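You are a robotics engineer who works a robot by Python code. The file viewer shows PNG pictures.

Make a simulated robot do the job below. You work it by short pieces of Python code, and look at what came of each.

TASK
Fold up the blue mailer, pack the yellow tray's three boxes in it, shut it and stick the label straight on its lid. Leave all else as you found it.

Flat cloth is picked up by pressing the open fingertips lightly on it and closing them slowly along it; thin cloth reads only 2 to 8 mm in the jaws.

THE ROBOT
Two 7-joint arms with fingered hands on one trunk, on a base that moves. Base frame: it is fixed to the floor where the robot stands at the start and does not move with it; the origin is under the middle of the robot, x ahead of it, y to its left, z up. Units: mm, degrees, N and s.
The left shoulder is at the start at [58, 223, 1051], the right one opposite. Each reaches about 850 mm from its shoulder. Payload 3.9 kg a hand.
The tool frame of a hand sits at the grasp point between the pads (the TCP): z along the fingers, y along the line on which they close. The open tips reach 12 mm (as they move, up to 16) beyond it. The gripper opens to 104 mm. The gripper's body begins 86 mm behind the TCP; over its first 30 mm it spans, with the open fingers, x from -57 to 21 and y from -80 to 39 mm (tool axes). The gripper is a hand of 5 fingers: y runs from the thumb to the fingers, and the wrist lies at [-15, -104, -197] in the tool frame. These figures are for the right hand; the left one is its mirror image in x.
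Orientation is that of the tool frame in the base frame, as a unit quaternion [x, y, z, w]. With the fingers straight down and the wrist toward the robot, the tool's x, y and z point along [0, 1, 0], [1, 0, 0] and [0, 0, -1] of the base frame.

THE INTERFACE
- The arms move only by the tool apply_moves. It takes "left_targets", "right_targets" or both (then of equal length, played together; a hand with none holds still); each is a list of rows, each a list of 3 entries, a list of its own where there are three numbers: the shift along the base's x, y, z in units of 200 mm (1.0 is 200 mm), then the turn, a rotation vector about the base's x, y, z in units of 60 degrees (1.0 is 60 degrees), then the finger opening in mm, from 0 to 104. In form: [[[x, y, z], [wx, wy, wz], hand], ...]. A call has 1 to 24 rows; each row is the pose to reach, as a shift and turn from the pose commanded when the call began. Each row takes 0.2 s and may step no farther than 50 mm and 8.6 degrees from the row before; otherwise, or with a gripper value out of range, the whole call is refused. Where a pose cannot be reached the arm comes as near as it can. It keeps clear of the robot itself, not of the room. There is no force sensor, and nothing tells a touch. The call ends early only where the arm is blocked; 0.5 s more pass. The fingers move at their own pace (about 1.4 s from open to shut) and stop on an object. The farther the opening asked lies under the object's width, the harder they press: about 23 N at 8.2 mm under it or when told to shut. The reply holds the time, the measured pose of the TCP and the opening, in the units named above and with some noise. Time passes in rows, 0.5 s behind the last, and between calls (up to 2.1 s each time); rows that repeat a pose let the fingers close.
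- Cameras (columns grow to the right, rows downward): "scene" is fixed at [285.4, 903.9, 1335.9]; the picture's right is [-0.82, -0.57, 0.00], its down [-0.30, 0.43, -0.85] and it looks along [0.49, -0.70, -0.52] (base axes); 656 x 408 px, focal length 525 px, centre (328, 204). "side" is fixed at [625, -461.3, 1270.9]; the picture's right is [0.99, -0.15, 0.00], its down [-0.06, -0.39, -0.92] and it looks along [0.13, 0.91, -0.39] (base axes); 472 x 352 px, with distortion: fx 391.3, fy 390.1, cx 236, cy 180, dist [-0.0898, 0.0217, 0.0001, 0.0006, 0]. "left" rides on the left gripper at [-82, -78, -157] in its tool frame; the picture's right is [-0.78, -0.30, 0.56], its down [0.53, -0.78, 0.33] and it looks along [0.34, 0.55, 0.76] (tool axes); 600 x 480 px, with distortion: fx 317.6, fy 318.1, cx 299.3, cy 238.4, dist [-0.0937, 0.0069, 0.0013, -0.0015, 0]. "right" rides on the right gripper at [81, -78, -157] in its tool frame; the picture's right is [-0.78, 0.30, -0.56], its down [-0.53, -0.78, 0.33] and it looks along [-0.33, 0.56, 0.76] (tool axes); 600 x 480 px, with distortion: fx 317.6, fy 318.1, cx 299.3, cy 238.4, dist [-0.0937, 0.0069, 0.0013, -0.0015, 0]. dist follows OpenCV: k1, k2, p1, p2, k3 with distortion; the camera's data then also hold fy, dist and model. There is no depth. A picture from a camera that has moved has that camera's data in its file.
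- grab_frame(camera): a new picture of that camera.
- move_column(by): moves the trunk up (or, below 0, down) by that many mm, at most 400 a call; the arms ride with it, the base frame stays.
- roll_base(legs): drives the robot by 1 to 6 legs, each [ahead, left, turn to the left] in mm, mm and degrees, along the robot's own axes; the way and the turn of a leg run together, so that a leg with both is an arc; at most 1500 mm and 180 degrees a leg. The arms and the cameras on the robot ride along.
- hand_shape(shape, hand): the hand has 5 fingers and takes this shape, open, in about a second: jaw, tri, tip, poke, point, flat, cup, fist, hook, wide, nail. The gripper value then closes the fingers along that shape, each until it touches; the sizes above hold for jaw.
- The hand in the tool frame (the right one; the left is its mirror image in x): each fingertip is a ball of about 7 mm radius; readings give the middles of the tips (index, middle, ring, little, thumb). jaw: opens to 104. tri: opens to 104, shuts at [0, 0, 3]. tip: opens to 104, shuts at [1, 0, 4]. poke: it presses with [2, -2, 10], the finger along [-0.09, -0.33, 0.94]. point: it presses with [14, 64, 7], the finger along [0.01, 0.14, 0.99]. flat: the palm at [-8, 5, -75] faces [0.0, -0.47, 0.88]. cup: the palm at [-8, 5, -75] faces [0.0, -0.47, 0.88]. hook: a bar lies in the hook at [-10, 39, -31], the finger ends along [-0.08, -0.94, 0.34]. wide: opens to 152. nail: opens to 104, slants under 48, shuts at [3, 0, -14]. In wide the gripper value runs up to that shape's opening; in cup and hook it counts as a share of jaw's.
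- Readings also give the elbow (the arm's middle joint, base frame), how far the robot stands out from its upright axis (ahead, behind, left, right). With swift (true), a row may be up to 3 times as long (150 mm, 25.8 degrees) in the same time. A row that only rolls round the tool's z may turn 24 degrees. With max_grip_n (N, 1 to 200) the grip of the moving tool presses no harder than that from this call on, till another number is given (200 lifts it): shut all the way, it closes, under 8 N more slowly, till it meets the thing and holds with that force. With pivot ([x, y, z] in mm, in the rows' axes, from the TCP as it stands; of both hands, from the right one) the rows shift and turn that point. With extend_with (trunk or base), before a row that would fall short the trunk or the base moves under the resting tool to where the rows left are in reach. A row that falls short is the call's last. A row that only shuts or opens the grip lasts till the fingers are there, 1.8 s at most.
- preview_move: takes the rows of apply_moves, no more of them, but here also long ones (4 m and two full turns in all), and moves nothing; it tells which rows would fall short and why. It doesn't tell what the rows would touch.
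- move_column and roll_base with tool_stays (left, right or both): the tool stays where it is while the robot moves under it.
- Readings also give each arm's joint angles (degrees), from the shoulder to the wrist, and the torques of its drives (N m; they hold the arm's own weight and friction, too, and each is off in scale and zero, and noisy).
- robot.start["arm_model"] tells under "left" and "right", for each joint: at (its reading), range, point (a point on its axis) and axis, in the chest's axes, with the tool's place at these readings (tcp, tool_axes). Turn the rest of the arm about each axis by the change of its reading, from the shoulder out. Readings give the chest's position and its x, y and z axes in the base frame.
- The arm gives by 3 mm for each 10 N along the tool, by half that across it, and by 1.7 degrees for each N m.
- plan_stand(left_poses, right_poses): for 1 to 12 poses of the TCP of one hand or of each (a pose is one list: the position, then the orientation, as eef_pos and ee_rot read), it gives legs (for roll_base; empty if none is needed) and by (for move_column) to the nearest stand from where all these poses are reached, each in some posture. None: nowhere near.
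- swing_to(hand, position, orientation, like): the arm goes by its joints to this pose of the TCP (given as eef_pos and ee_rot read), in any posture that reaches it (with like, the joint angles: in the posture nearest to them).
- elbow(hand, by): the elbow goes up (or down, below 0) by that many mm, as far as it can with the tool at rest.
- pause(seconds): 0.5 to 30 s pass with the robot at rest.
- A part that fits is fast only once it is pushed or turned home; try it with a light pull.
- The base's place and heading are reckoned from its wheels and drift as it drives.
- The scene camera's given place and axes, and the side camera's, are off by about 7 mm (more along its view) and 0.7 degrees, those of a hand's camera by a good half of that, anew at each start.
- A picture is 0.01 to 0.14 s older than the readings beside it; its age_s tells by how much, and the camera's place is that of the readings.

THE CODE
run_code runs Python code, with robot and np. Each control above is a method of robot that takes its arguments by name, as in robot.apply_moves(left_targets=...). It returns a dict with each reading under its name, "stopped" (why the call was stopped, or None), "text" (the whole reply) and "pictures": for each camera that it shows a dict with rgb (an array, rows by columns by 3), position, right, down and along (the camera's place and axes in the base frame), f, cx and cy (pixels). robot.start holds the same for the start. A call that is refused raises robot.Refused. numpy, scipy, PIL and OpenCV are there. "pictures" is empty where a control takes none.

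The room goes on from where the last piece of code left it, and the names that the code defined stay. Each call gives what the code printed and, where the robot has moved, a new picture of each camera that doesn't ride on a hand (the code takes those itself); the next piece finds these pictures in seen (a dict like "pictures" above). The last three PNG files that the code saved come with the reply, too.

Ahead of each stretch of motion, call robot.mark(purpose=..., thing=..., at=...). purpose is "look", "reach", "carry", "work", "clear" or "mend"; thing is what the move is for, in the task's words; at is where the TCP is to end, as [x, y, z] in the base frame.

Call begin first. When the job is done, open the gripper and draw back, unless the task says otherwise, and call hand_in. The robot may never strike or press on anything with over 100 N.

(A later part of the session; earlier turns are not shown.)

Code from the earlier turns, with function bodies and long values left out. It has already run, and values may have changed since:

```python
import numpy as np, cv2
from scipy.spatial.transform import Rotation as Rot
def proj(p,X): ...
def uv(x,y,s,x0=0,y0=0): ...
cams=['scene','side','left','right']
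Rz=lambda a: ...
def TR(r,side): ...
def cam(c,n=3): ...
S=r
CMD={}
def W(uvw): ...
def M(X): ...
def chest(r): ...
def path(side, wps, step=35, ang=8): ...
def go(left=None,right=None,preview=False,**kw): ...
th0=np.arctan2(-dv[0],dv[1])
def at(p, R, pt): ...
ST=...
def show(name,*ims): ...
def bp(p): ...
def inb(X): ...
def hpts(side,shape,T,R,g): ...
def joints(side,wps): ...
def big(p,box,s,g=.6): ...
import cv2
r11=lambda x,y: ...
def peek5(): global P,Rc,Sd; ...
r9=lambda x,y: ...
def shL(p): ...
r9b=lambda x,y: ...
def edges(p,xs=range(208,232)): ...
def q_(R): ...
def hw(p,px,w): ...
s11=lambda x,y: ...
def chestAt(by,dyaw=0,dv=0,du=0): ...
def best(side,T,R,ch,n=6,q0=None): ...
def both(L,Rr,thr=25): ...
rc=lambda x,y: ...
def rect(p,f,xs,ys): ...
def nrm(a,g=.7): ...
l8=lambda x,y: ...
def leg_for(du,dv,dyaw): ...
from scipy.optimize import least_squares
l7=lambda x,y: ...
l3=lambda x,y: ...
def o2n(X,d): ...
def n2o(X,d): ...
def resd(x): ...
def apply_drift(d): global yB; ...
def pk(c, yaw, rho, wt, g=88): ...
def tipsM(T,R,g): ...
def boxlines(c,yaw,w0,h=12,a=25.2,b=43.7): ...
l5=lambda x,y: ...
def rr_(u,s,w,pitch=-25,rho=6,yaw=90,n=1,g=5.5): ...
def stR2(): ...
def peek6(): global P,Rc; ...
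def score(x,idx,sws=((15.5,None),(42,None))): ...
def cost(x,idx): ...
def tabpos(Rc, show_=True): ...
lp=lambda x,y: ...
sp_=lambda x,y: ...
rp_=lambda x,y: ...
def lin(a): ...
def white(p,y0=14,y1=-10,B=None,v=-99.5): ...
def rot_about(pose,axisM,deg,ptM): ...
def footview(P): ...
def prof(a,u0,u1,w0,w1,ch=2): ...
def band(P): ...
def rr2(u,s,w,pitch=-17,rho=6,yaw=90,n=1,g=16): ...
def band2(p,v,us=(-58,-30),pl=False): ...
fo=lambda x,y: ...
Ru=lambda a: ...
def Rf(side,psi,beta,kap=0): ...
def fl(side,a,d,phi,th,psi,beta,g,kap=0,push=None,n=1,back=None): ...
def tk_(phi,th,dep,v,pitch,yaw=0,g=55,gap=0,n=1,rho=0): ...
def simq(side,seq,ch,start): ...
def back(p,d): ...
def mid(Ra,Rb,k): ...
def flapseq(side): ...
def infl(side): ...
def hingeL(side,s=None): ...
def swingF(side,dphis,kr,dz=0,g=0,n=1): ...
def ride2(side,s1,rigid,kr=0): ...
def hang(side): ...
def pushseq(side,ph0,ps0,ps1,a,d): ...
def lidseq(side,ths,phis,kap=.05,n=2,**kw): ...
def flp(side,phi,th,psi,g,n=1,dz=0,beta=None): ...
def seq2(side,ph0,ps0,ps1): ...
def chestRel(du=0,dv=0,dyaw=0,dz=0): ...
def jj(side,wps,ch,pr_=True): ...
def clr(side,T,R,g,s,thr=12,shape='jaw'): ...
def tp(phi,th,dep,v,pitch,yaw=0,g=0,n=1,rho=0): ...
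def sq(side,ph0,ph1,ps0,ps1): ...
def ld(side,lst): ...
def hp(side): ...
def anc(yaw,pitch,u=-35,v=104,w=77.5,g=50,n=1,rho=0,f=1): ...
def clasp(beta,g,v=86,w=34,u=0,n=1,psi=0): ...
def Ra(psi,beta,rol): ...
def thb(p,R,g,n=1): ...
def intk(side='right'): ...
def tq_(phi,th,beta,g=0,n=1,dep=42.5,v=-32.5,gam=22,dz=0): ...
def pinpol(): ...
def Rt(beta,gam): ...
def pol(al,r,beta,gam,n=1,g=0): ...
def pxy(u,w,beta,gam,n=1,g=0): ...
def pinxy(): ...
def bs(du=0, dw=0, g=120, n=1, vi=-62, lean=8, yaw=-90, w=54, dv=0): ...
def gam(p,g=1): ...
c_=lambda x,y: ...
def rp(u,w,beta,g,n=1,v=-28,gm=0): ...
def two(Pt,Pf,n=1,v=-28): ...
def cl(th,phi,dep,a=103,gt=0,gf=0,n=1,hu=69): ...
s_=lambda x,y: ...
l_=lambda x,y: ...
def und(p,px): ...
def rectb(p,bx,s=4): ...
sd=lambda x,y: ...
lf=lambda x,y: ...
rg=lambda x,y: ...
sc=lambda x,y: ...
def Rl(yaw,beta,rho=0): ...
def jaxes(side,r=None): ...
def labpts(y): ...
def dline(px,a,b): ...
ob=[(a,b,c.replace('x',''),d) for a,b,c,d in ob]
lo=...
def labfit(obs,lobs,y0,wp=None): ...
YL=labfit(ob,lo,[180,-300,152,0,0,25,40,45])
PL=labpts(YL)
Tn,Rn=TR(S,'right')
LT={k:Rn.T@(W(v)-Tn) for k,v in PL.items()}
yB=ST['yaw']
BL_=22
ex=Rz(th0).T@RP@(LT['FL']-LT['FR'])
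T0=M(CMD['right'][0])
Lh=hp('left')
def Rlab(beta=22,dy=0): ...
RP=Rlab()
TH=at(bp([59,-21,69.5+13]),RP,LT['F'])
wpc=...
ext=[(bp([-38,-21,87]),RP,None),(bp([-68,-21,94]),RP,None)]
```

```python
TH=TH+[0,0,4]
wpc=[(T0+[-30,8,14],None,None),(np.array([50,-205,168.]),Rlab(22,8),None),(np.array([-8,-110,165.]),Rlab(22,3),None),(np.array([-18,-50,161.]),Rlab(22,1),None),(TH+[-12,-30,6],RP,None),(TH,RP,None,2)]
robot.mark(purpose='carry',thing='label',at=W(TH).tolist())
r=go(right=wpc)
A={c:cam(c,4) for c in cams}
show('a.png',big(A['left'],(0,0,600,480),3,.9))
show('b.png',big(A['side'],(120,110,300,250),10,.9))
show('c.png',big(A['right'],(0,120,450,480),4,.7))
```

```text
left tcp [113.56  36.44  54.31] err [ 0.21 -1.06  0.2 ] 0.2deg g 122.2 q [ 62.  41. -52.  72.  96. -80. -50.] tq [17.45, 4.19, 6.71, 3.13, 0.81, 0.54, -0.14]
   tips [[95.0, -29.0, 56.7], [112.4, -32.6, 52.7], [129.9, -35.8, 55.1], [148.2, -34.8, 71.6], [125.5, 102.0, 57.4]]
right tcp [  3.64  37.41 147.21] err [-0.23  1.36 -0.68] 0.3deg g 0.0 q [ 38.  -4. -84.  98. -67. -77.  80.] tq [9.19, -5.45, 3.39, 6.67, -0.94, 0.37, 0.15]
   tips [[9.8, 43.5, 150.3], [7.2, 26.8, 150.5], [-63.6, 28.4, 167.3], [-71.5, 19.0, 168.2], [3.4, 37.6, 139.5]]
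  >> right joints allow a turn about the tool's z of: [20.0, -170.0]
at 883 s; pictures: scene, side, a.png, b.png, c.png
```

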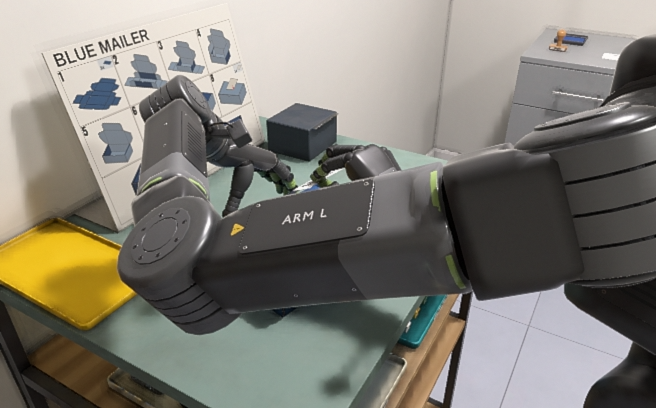

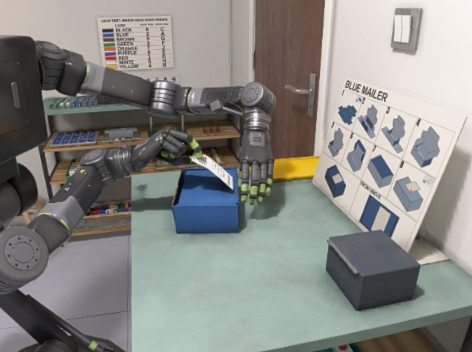

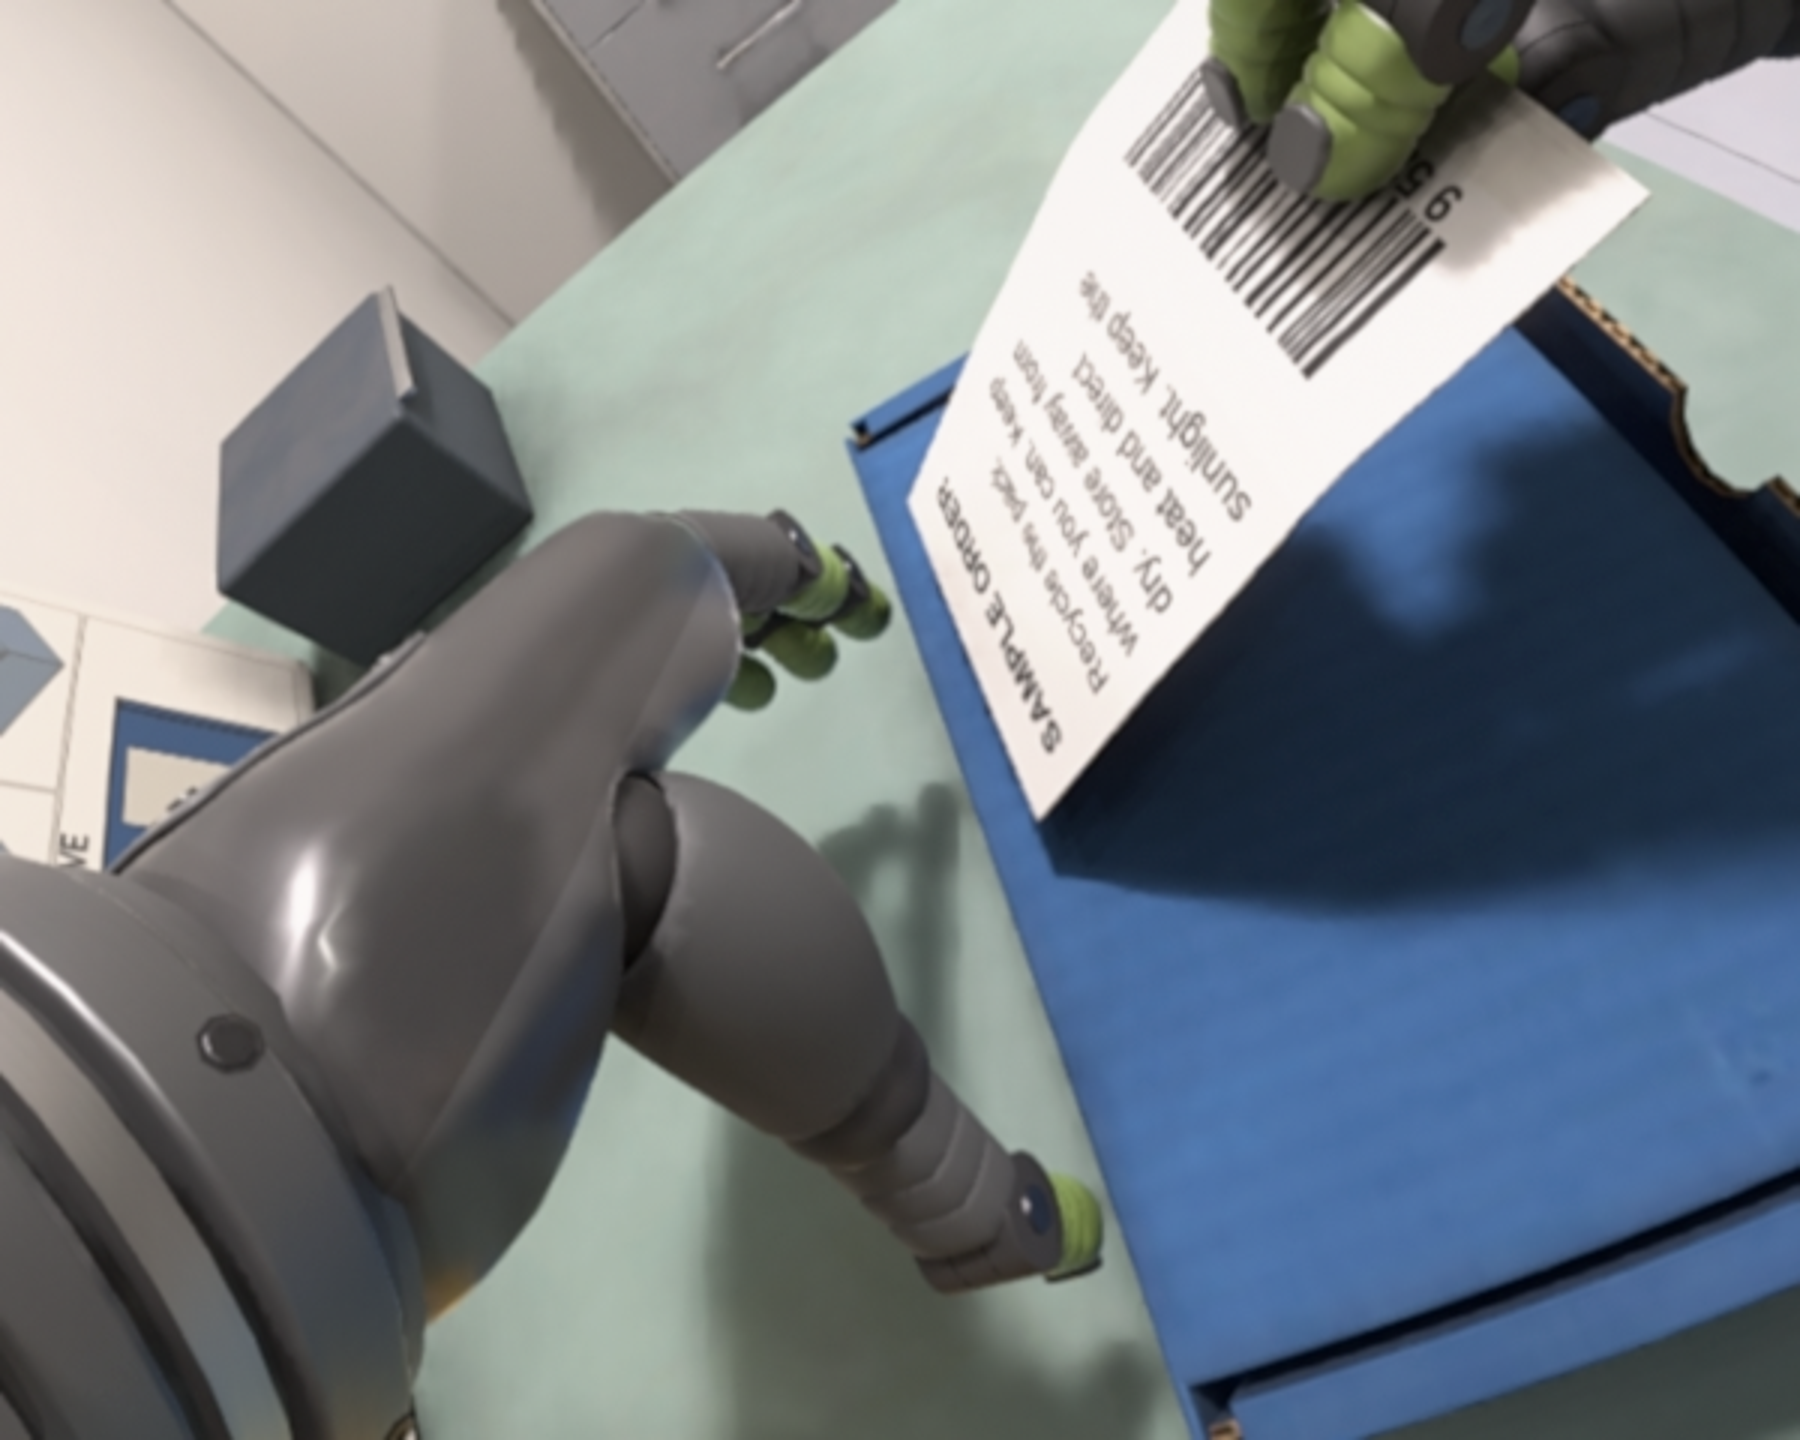

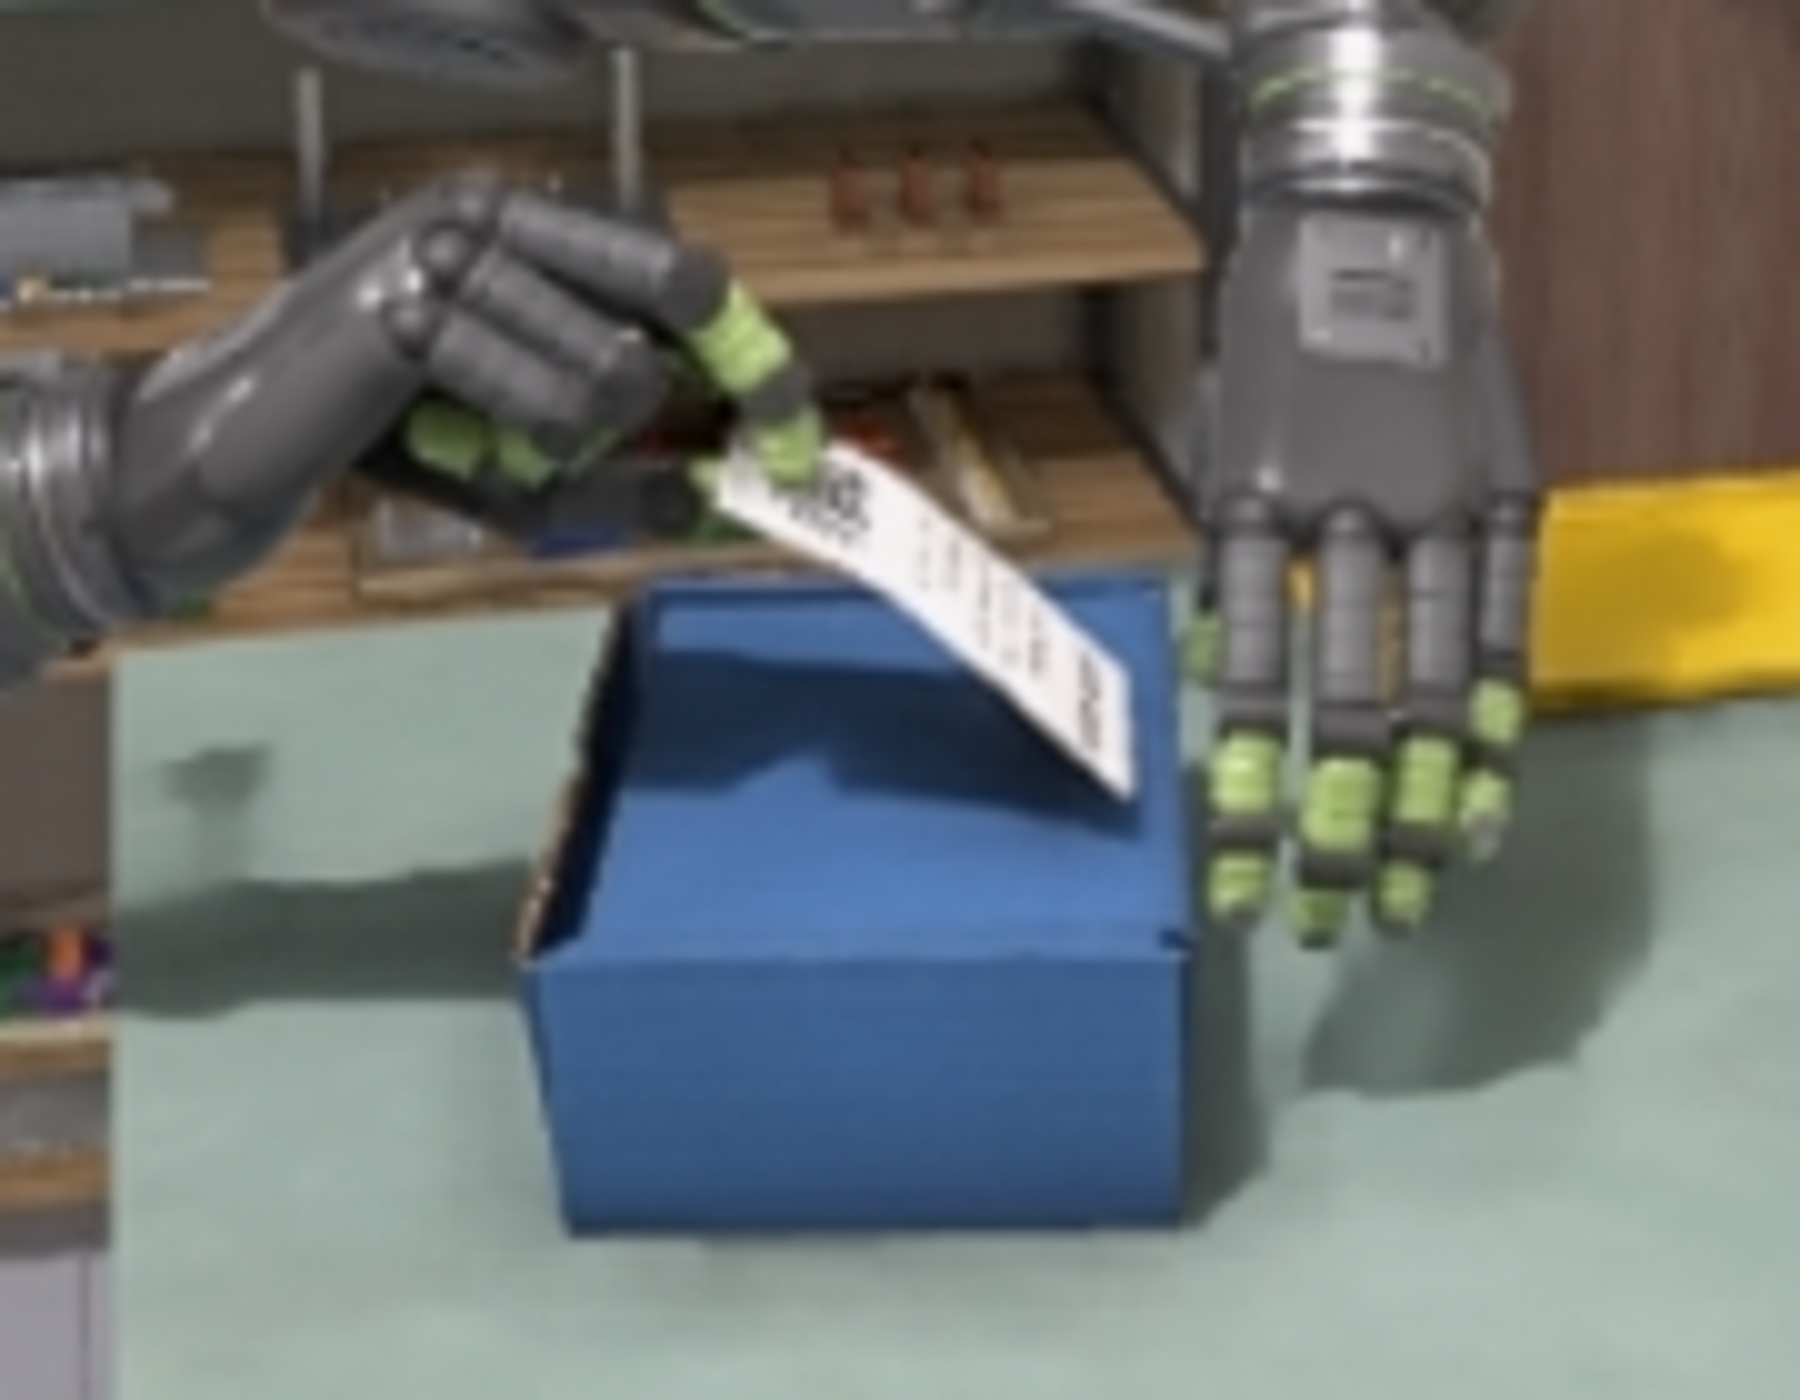

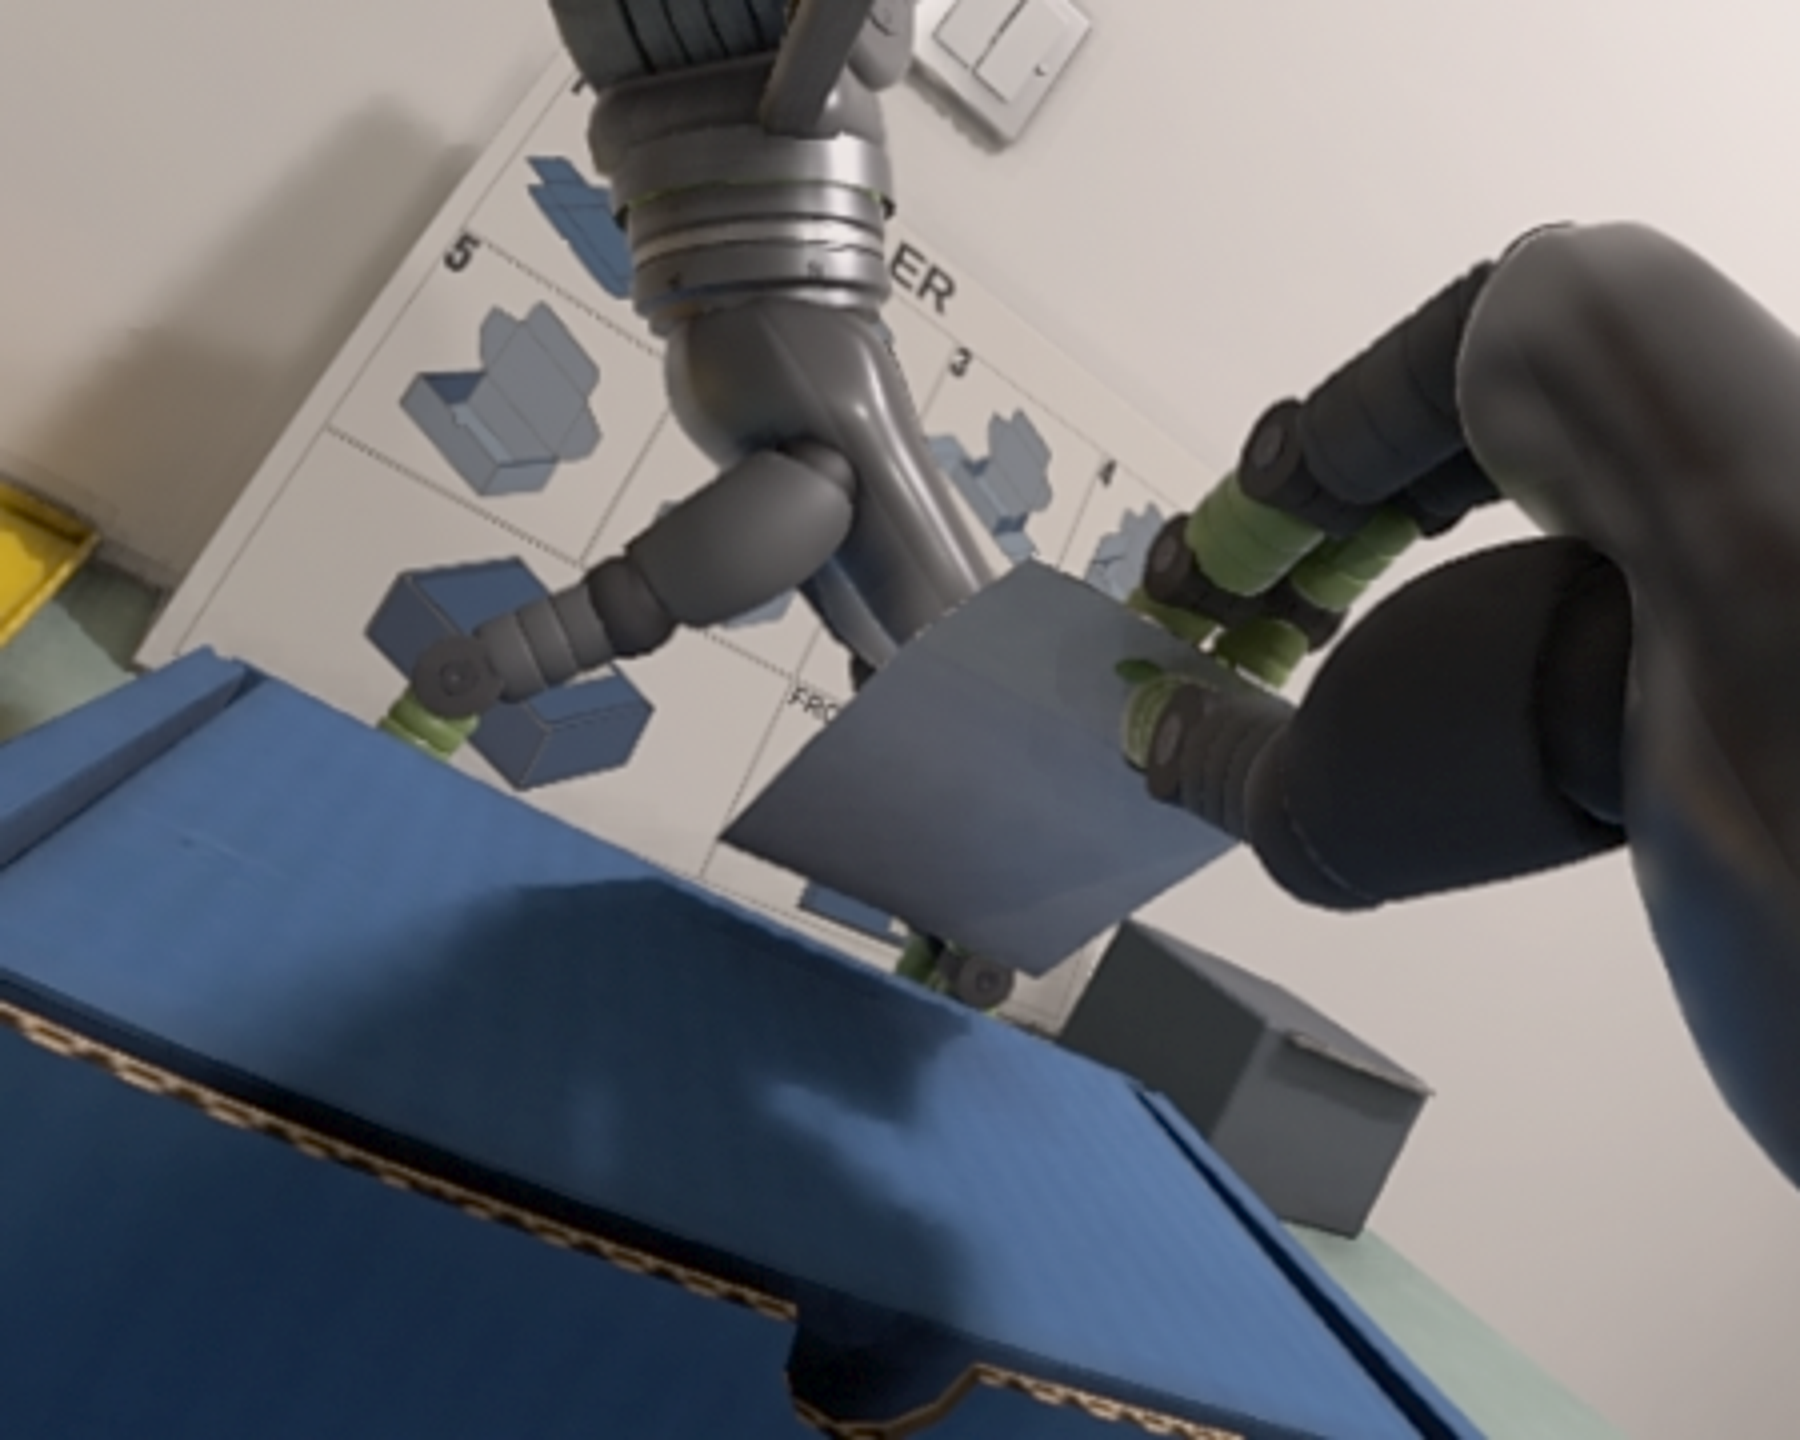

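```python
R_,L_,Sc_,Sd_=A['right'],A['left'],A['scene'],A['side']
ob=[(L_,uv(1650,192,3),'NL',1),(L_,uv(1075,140,3),'H1R',.3),(L_,uv(908,498,3),'FR',1),(L_,uv(1042,822,3),'FL',1),
(Sd_,uv(718,503,10,120,110),'NR',1),(Sd_,uv(885,597,10,120,110),'H1R',.4),(Sd_,uv(1130,800,10,120,110),'FR',1),(Sd_,uv(1130,668,10,120,110),'FL',1),
(R_,uv(1035,560,4,0,120),'NL',1),(R_,uv(718,838,4,0,120),'FL',1),(R_,uv(1035,977,4,0,120),'FR',1)]
lo=[(L_,uv(1178,0,3),'NR','H1R'),(L_,uv(1520,322,3),'NL','H1L'),(L_,uv(970,355,3),'H1R','H2R'),(L_,uv(1520,87,3),'NL','NR')]
YL=labfit(ob,lo,[-8,40,152,yB,0,22,45,38]); PL=labpts(YL); print({k:inb(v)[0].round(1).tolist() for k,v in PL.items()})
print('left only'); Y3=labfit(ob[:4],lo,YL,[.003,.003,.1,.003,.003,.003,.003,.003]); print({k:inb(v)[0].round(1).tolist() for k,v in labpts(Y3).items()})
print('right only'); Y3=labfit(ob[8:],[],YL,[.1,.1,.1,.003,.003,.1,.1,.1]); print({k:inb(v)[0].round(1).tolist() for k,v in labpts(Y3).items()})
def lidw(u): return 69.5+(u-69.2)*(5.5/128.4)
xs=np.arange(125,-125,-.2); ys=np.arange(90,-90,-.2)
def rimg(p,dw=0):
    im=rect(p,lambda x,y:np.c_[y,x,lidw(y)+dw],xs,ys); im=(255*(np.clip(im,0,255)/255)**.7).astype(np.uint8).copy()
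    for u_ in(69.2,-59.2): cv2.line(im,(0,int((90-u_)*5)),(1250,int((90-u_)*5)),(255,0,0),1)
    for v_ in(100,-100,108,-108,17.5,-59.5): cv2.line(im,(int((125-v_)*5),0),(int((125-v_)*5),900),(255,0,0),1)
    return im
show('a.png',rimg(L_)); show('b.png',rimg(R_)); show('c.png',rimg(Sd_))
```

```text
[ -5.1  37.9 150.  -13.4  -2.5  29.4  41.   43.4] [ 2.9 -1.2  0.3 -0.2 -0.8  0.3 -0.8 -0.6  0.5  0.1 -0.2 -0.5  1.1 -0.3  0.3  0.6 -2.5 -0.1 -2.6  1.2  0.2  0.8 -0.3  1.5  0.1 -1.   0.  -0.  -0.  -0.  -0.   0.  -0.   0. ]
{'N': [-30.5, -21.4, 150.0], 'NL': [-30.9, 17.1, 148.5], 'NR': [-30.1, -59.9, 151.5], 'H1': [2.7, -21.8, 131.2], 'H1L': [2.3, 16.7, 129.7], 'H1R': [3.1, -60.3, 132.7], 'H2': [31.5, -22.5, 106.2], 'H2L': [31.1, 16.0, 104.8], 'H2R': [31.9, -60.9, 107.7], 'F': [59.2, -23.2, 80.1], 'FL': [58.8, 15.3, 78.6], 'FR': [59.6, -61.7, 81.5]}
left only
[ -3.4  38.8 151.9 -14.6  -3.3  34.9  39.2  44.6] [ 1.  -0.5  1.1  0.2  0.3  0.1 -0.3 -0.2  0.5  0.2 -0.  -1.7  0.   0.   0.2 -0.  -0.   0.  -0.   0. ]
{'N': [-29.0, -20.1, 151.9], 'NL': [-29.0, 18.3, 150.1], 'NR': [-28.9, -58.6, 153.7], 'H1': [2.3, -21.1, 130.1], 'H1L': [2.2, 17.4, 128.3], 'H1R': [2.4, -59.6, 131.9], 'H2': [31.8, -22.2, 106.0], 'H2L': [31.8, 16.3, 104.2], 'H2R': [31.9, -60.6, 107.8], 'F': [59.0, -23.4, 79.2], 'FL': [58.9, 15.1, 77.4], 'FR': [59.0, -61.9, 81.0]}
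right only
[ -0.5  33.7 150.7 -13.1  -1.7  30.3  41.1  43.4] [ 0.   0.  -0.2 -0.1  0.2  0.1  0.5 -0.4  0.1  0.   0.   0.1  0.   0. ]
{'N': [-25.1, -24.5, 150.7], 'NL': [-25.4, 14.0, 149.7], 'NR': [-24.7, -63.0, 151.7], 'H1': [7.8, -24.6, 131.5], 'H1L': [7.5, 13.8, 130.5], 'H1R': [8.2, -63.1, 132.4], 'H2': [36.6, -25.0, 106.4], 'H2L': [36.2, 13.5, 105.4], 'H2R': [36.9, -63.5, 107.4], 'F': [64.3, -25.4, 80.2], 'FL': [63.9, 13.1, 79.2], 'FR': [64.6, -63.9, 81.2]}
at 883 s; pictures: a.png, b.png, c.png
```

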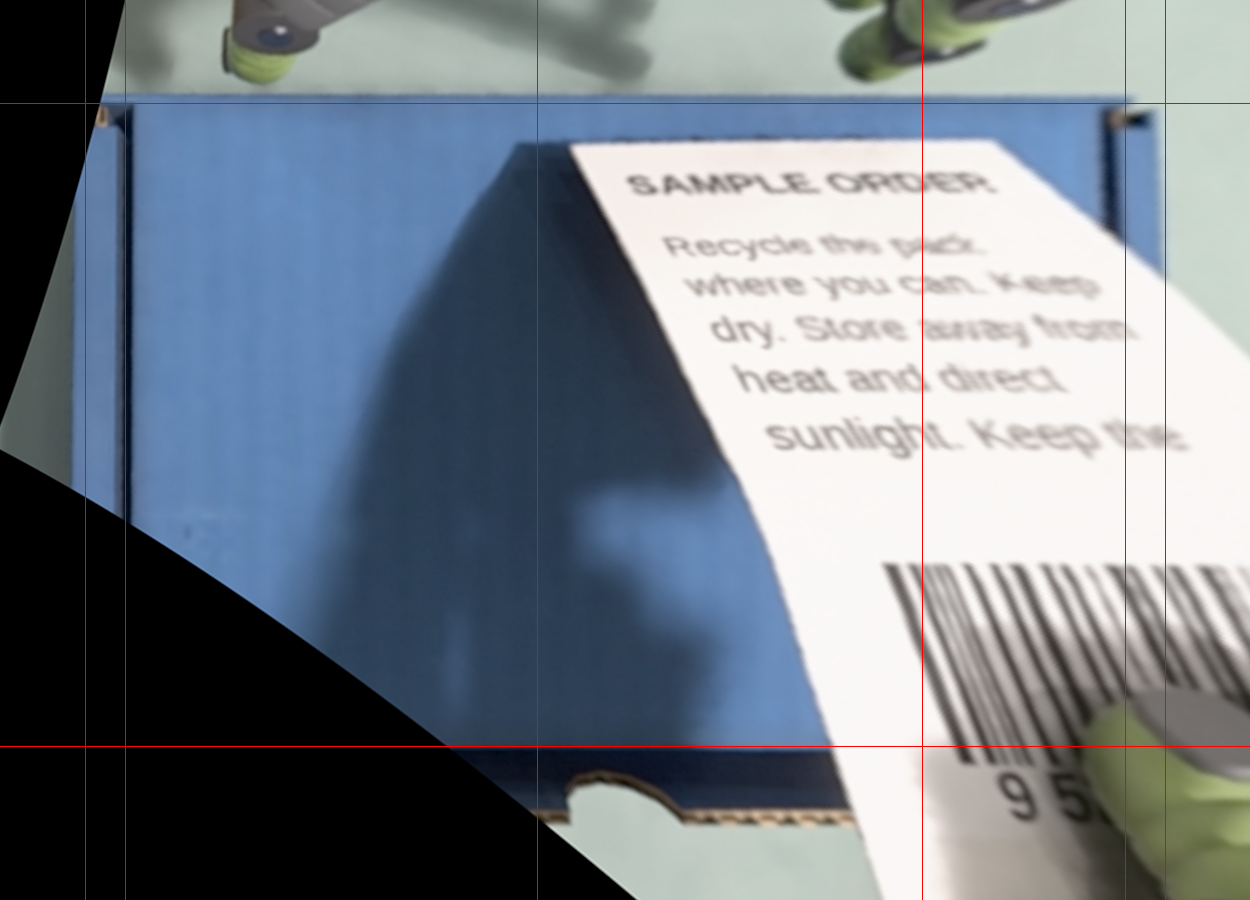

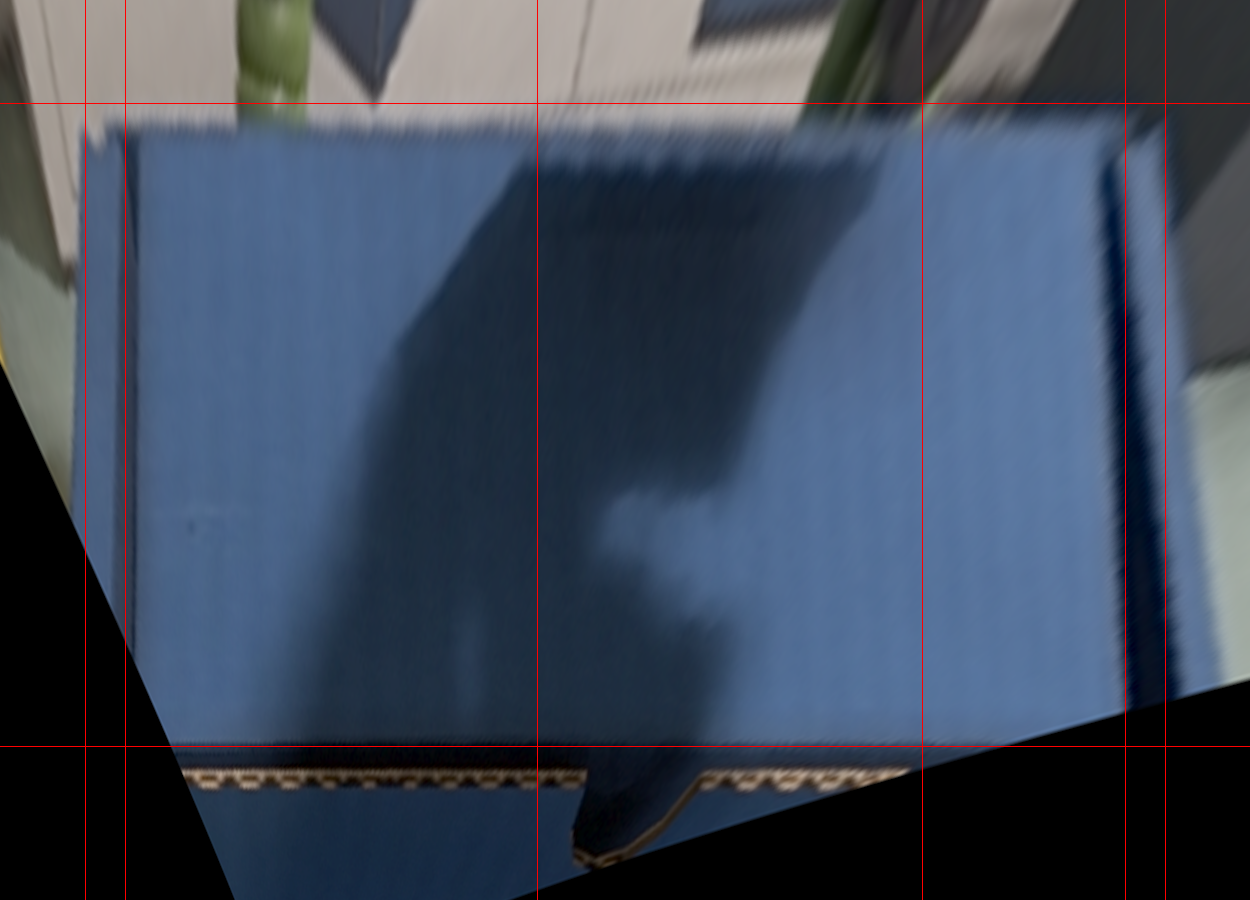

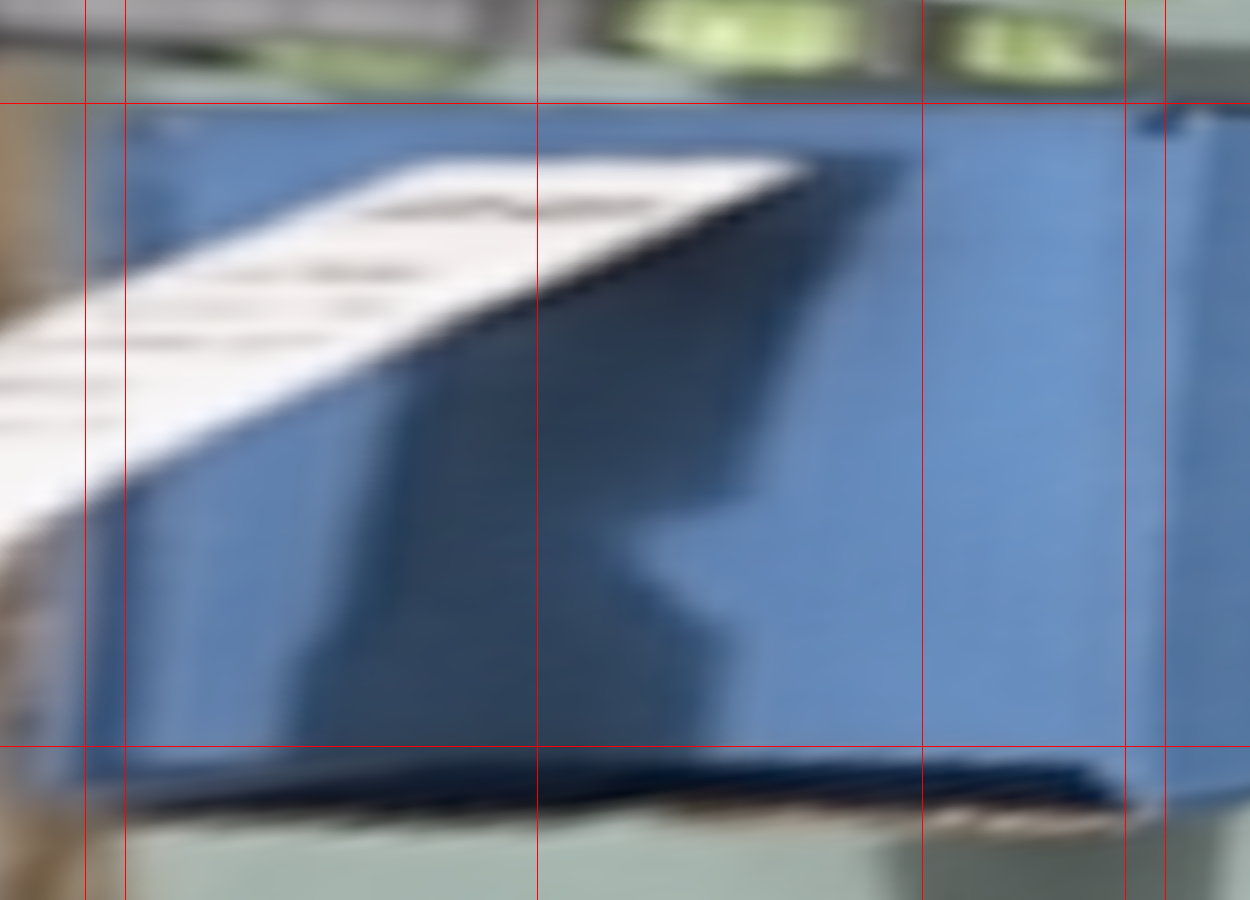

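```python
Rb_=Rz(th0)@Rz(np.radians(yB))
dR=Rb_@Rot.from_euler('ZX',[-.3,2.0],degrees=True).as_matrix()@Rb_.T
RP2=dR@CMD['right'][1]
Tm=inb(M(TR(S,'right')[0]))[0]; Tc=inb(M(CMD['right'][0]))[0]; off=Tc-Tm; print(Tm,Tc)
vT=Tm[1]-2.4+2.7+.4
arc=[(-19.6,141.5),(-19.2,136),(-23.4,130.5),(-27.3,124.3),(-30.8,118),(-33.8,111.3),(-35.9,105.2),(-37.6,99),(-38.6,94),(-39.3,89.5)]
wl=[(bp(np.array([u_,vT,w_])+off),RP2,None) for u_,w_ in arc]
robot.mark(purpose='carry',thing='label (lay it on the lid)',at=W(wl[-1][0]).tolist())
r=go(right=wl)
A={c:cam(c,4) for c in cams}
print(inb(M(TR(S,'right')[0])))
show('a.png',big(A['left'],(200,0,600,400),3,.9),big(A['right'],(100,200,360,420),3,.7))
show('b.png',big(A['side'],(120,130,300,250),10,.9))
show('c.png',rimg(A['left']))
```

```text
[-21.84 -19.93 147.21] [-21.32 -21.2  147.89]
left tcp [113.37  36.56  54.31] err [ 0.02 -0.95  0.2 ] 0.1deg g 122.2 q [ 62.  41. -52.  72.  96. -80. -50.] tq [18.11, 3.39, 6.5, 2.58, 0.76, 0.54, -0.22]
   tips [[95.0, -28.9, 56.7], [112.3, -32.5, 52.7], [129.8, -35.6, 55.0], [148.1, -34.6, 71.6], [125.2, 102.2, 57.4]]
right tcp [-13.09  40.04  91.31] err [-0.09 -0.55  1.13] 0.3deg g 0.4 q [ 36.  -2. -90.  92. -72. -81.  91.] tq [9.43, -5.4, 4.11, 6.12, -0.94, 0.14, 0.15]
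   tips [[-6.9, 46.9, 94.8], [-9.7, 29.3, 94.3], [-80.7, 31.1, 110.4], [-88.7, 21.8, 110.9], [-13.3, 40.5, 83.6]]
  >> right joints allow a turn about the tool's z of: [20.0, -160.0]
[[-38.74 -21.05  91.31]]
at 885 s; pictures: scene, side, a.png, b.png, c.png
```

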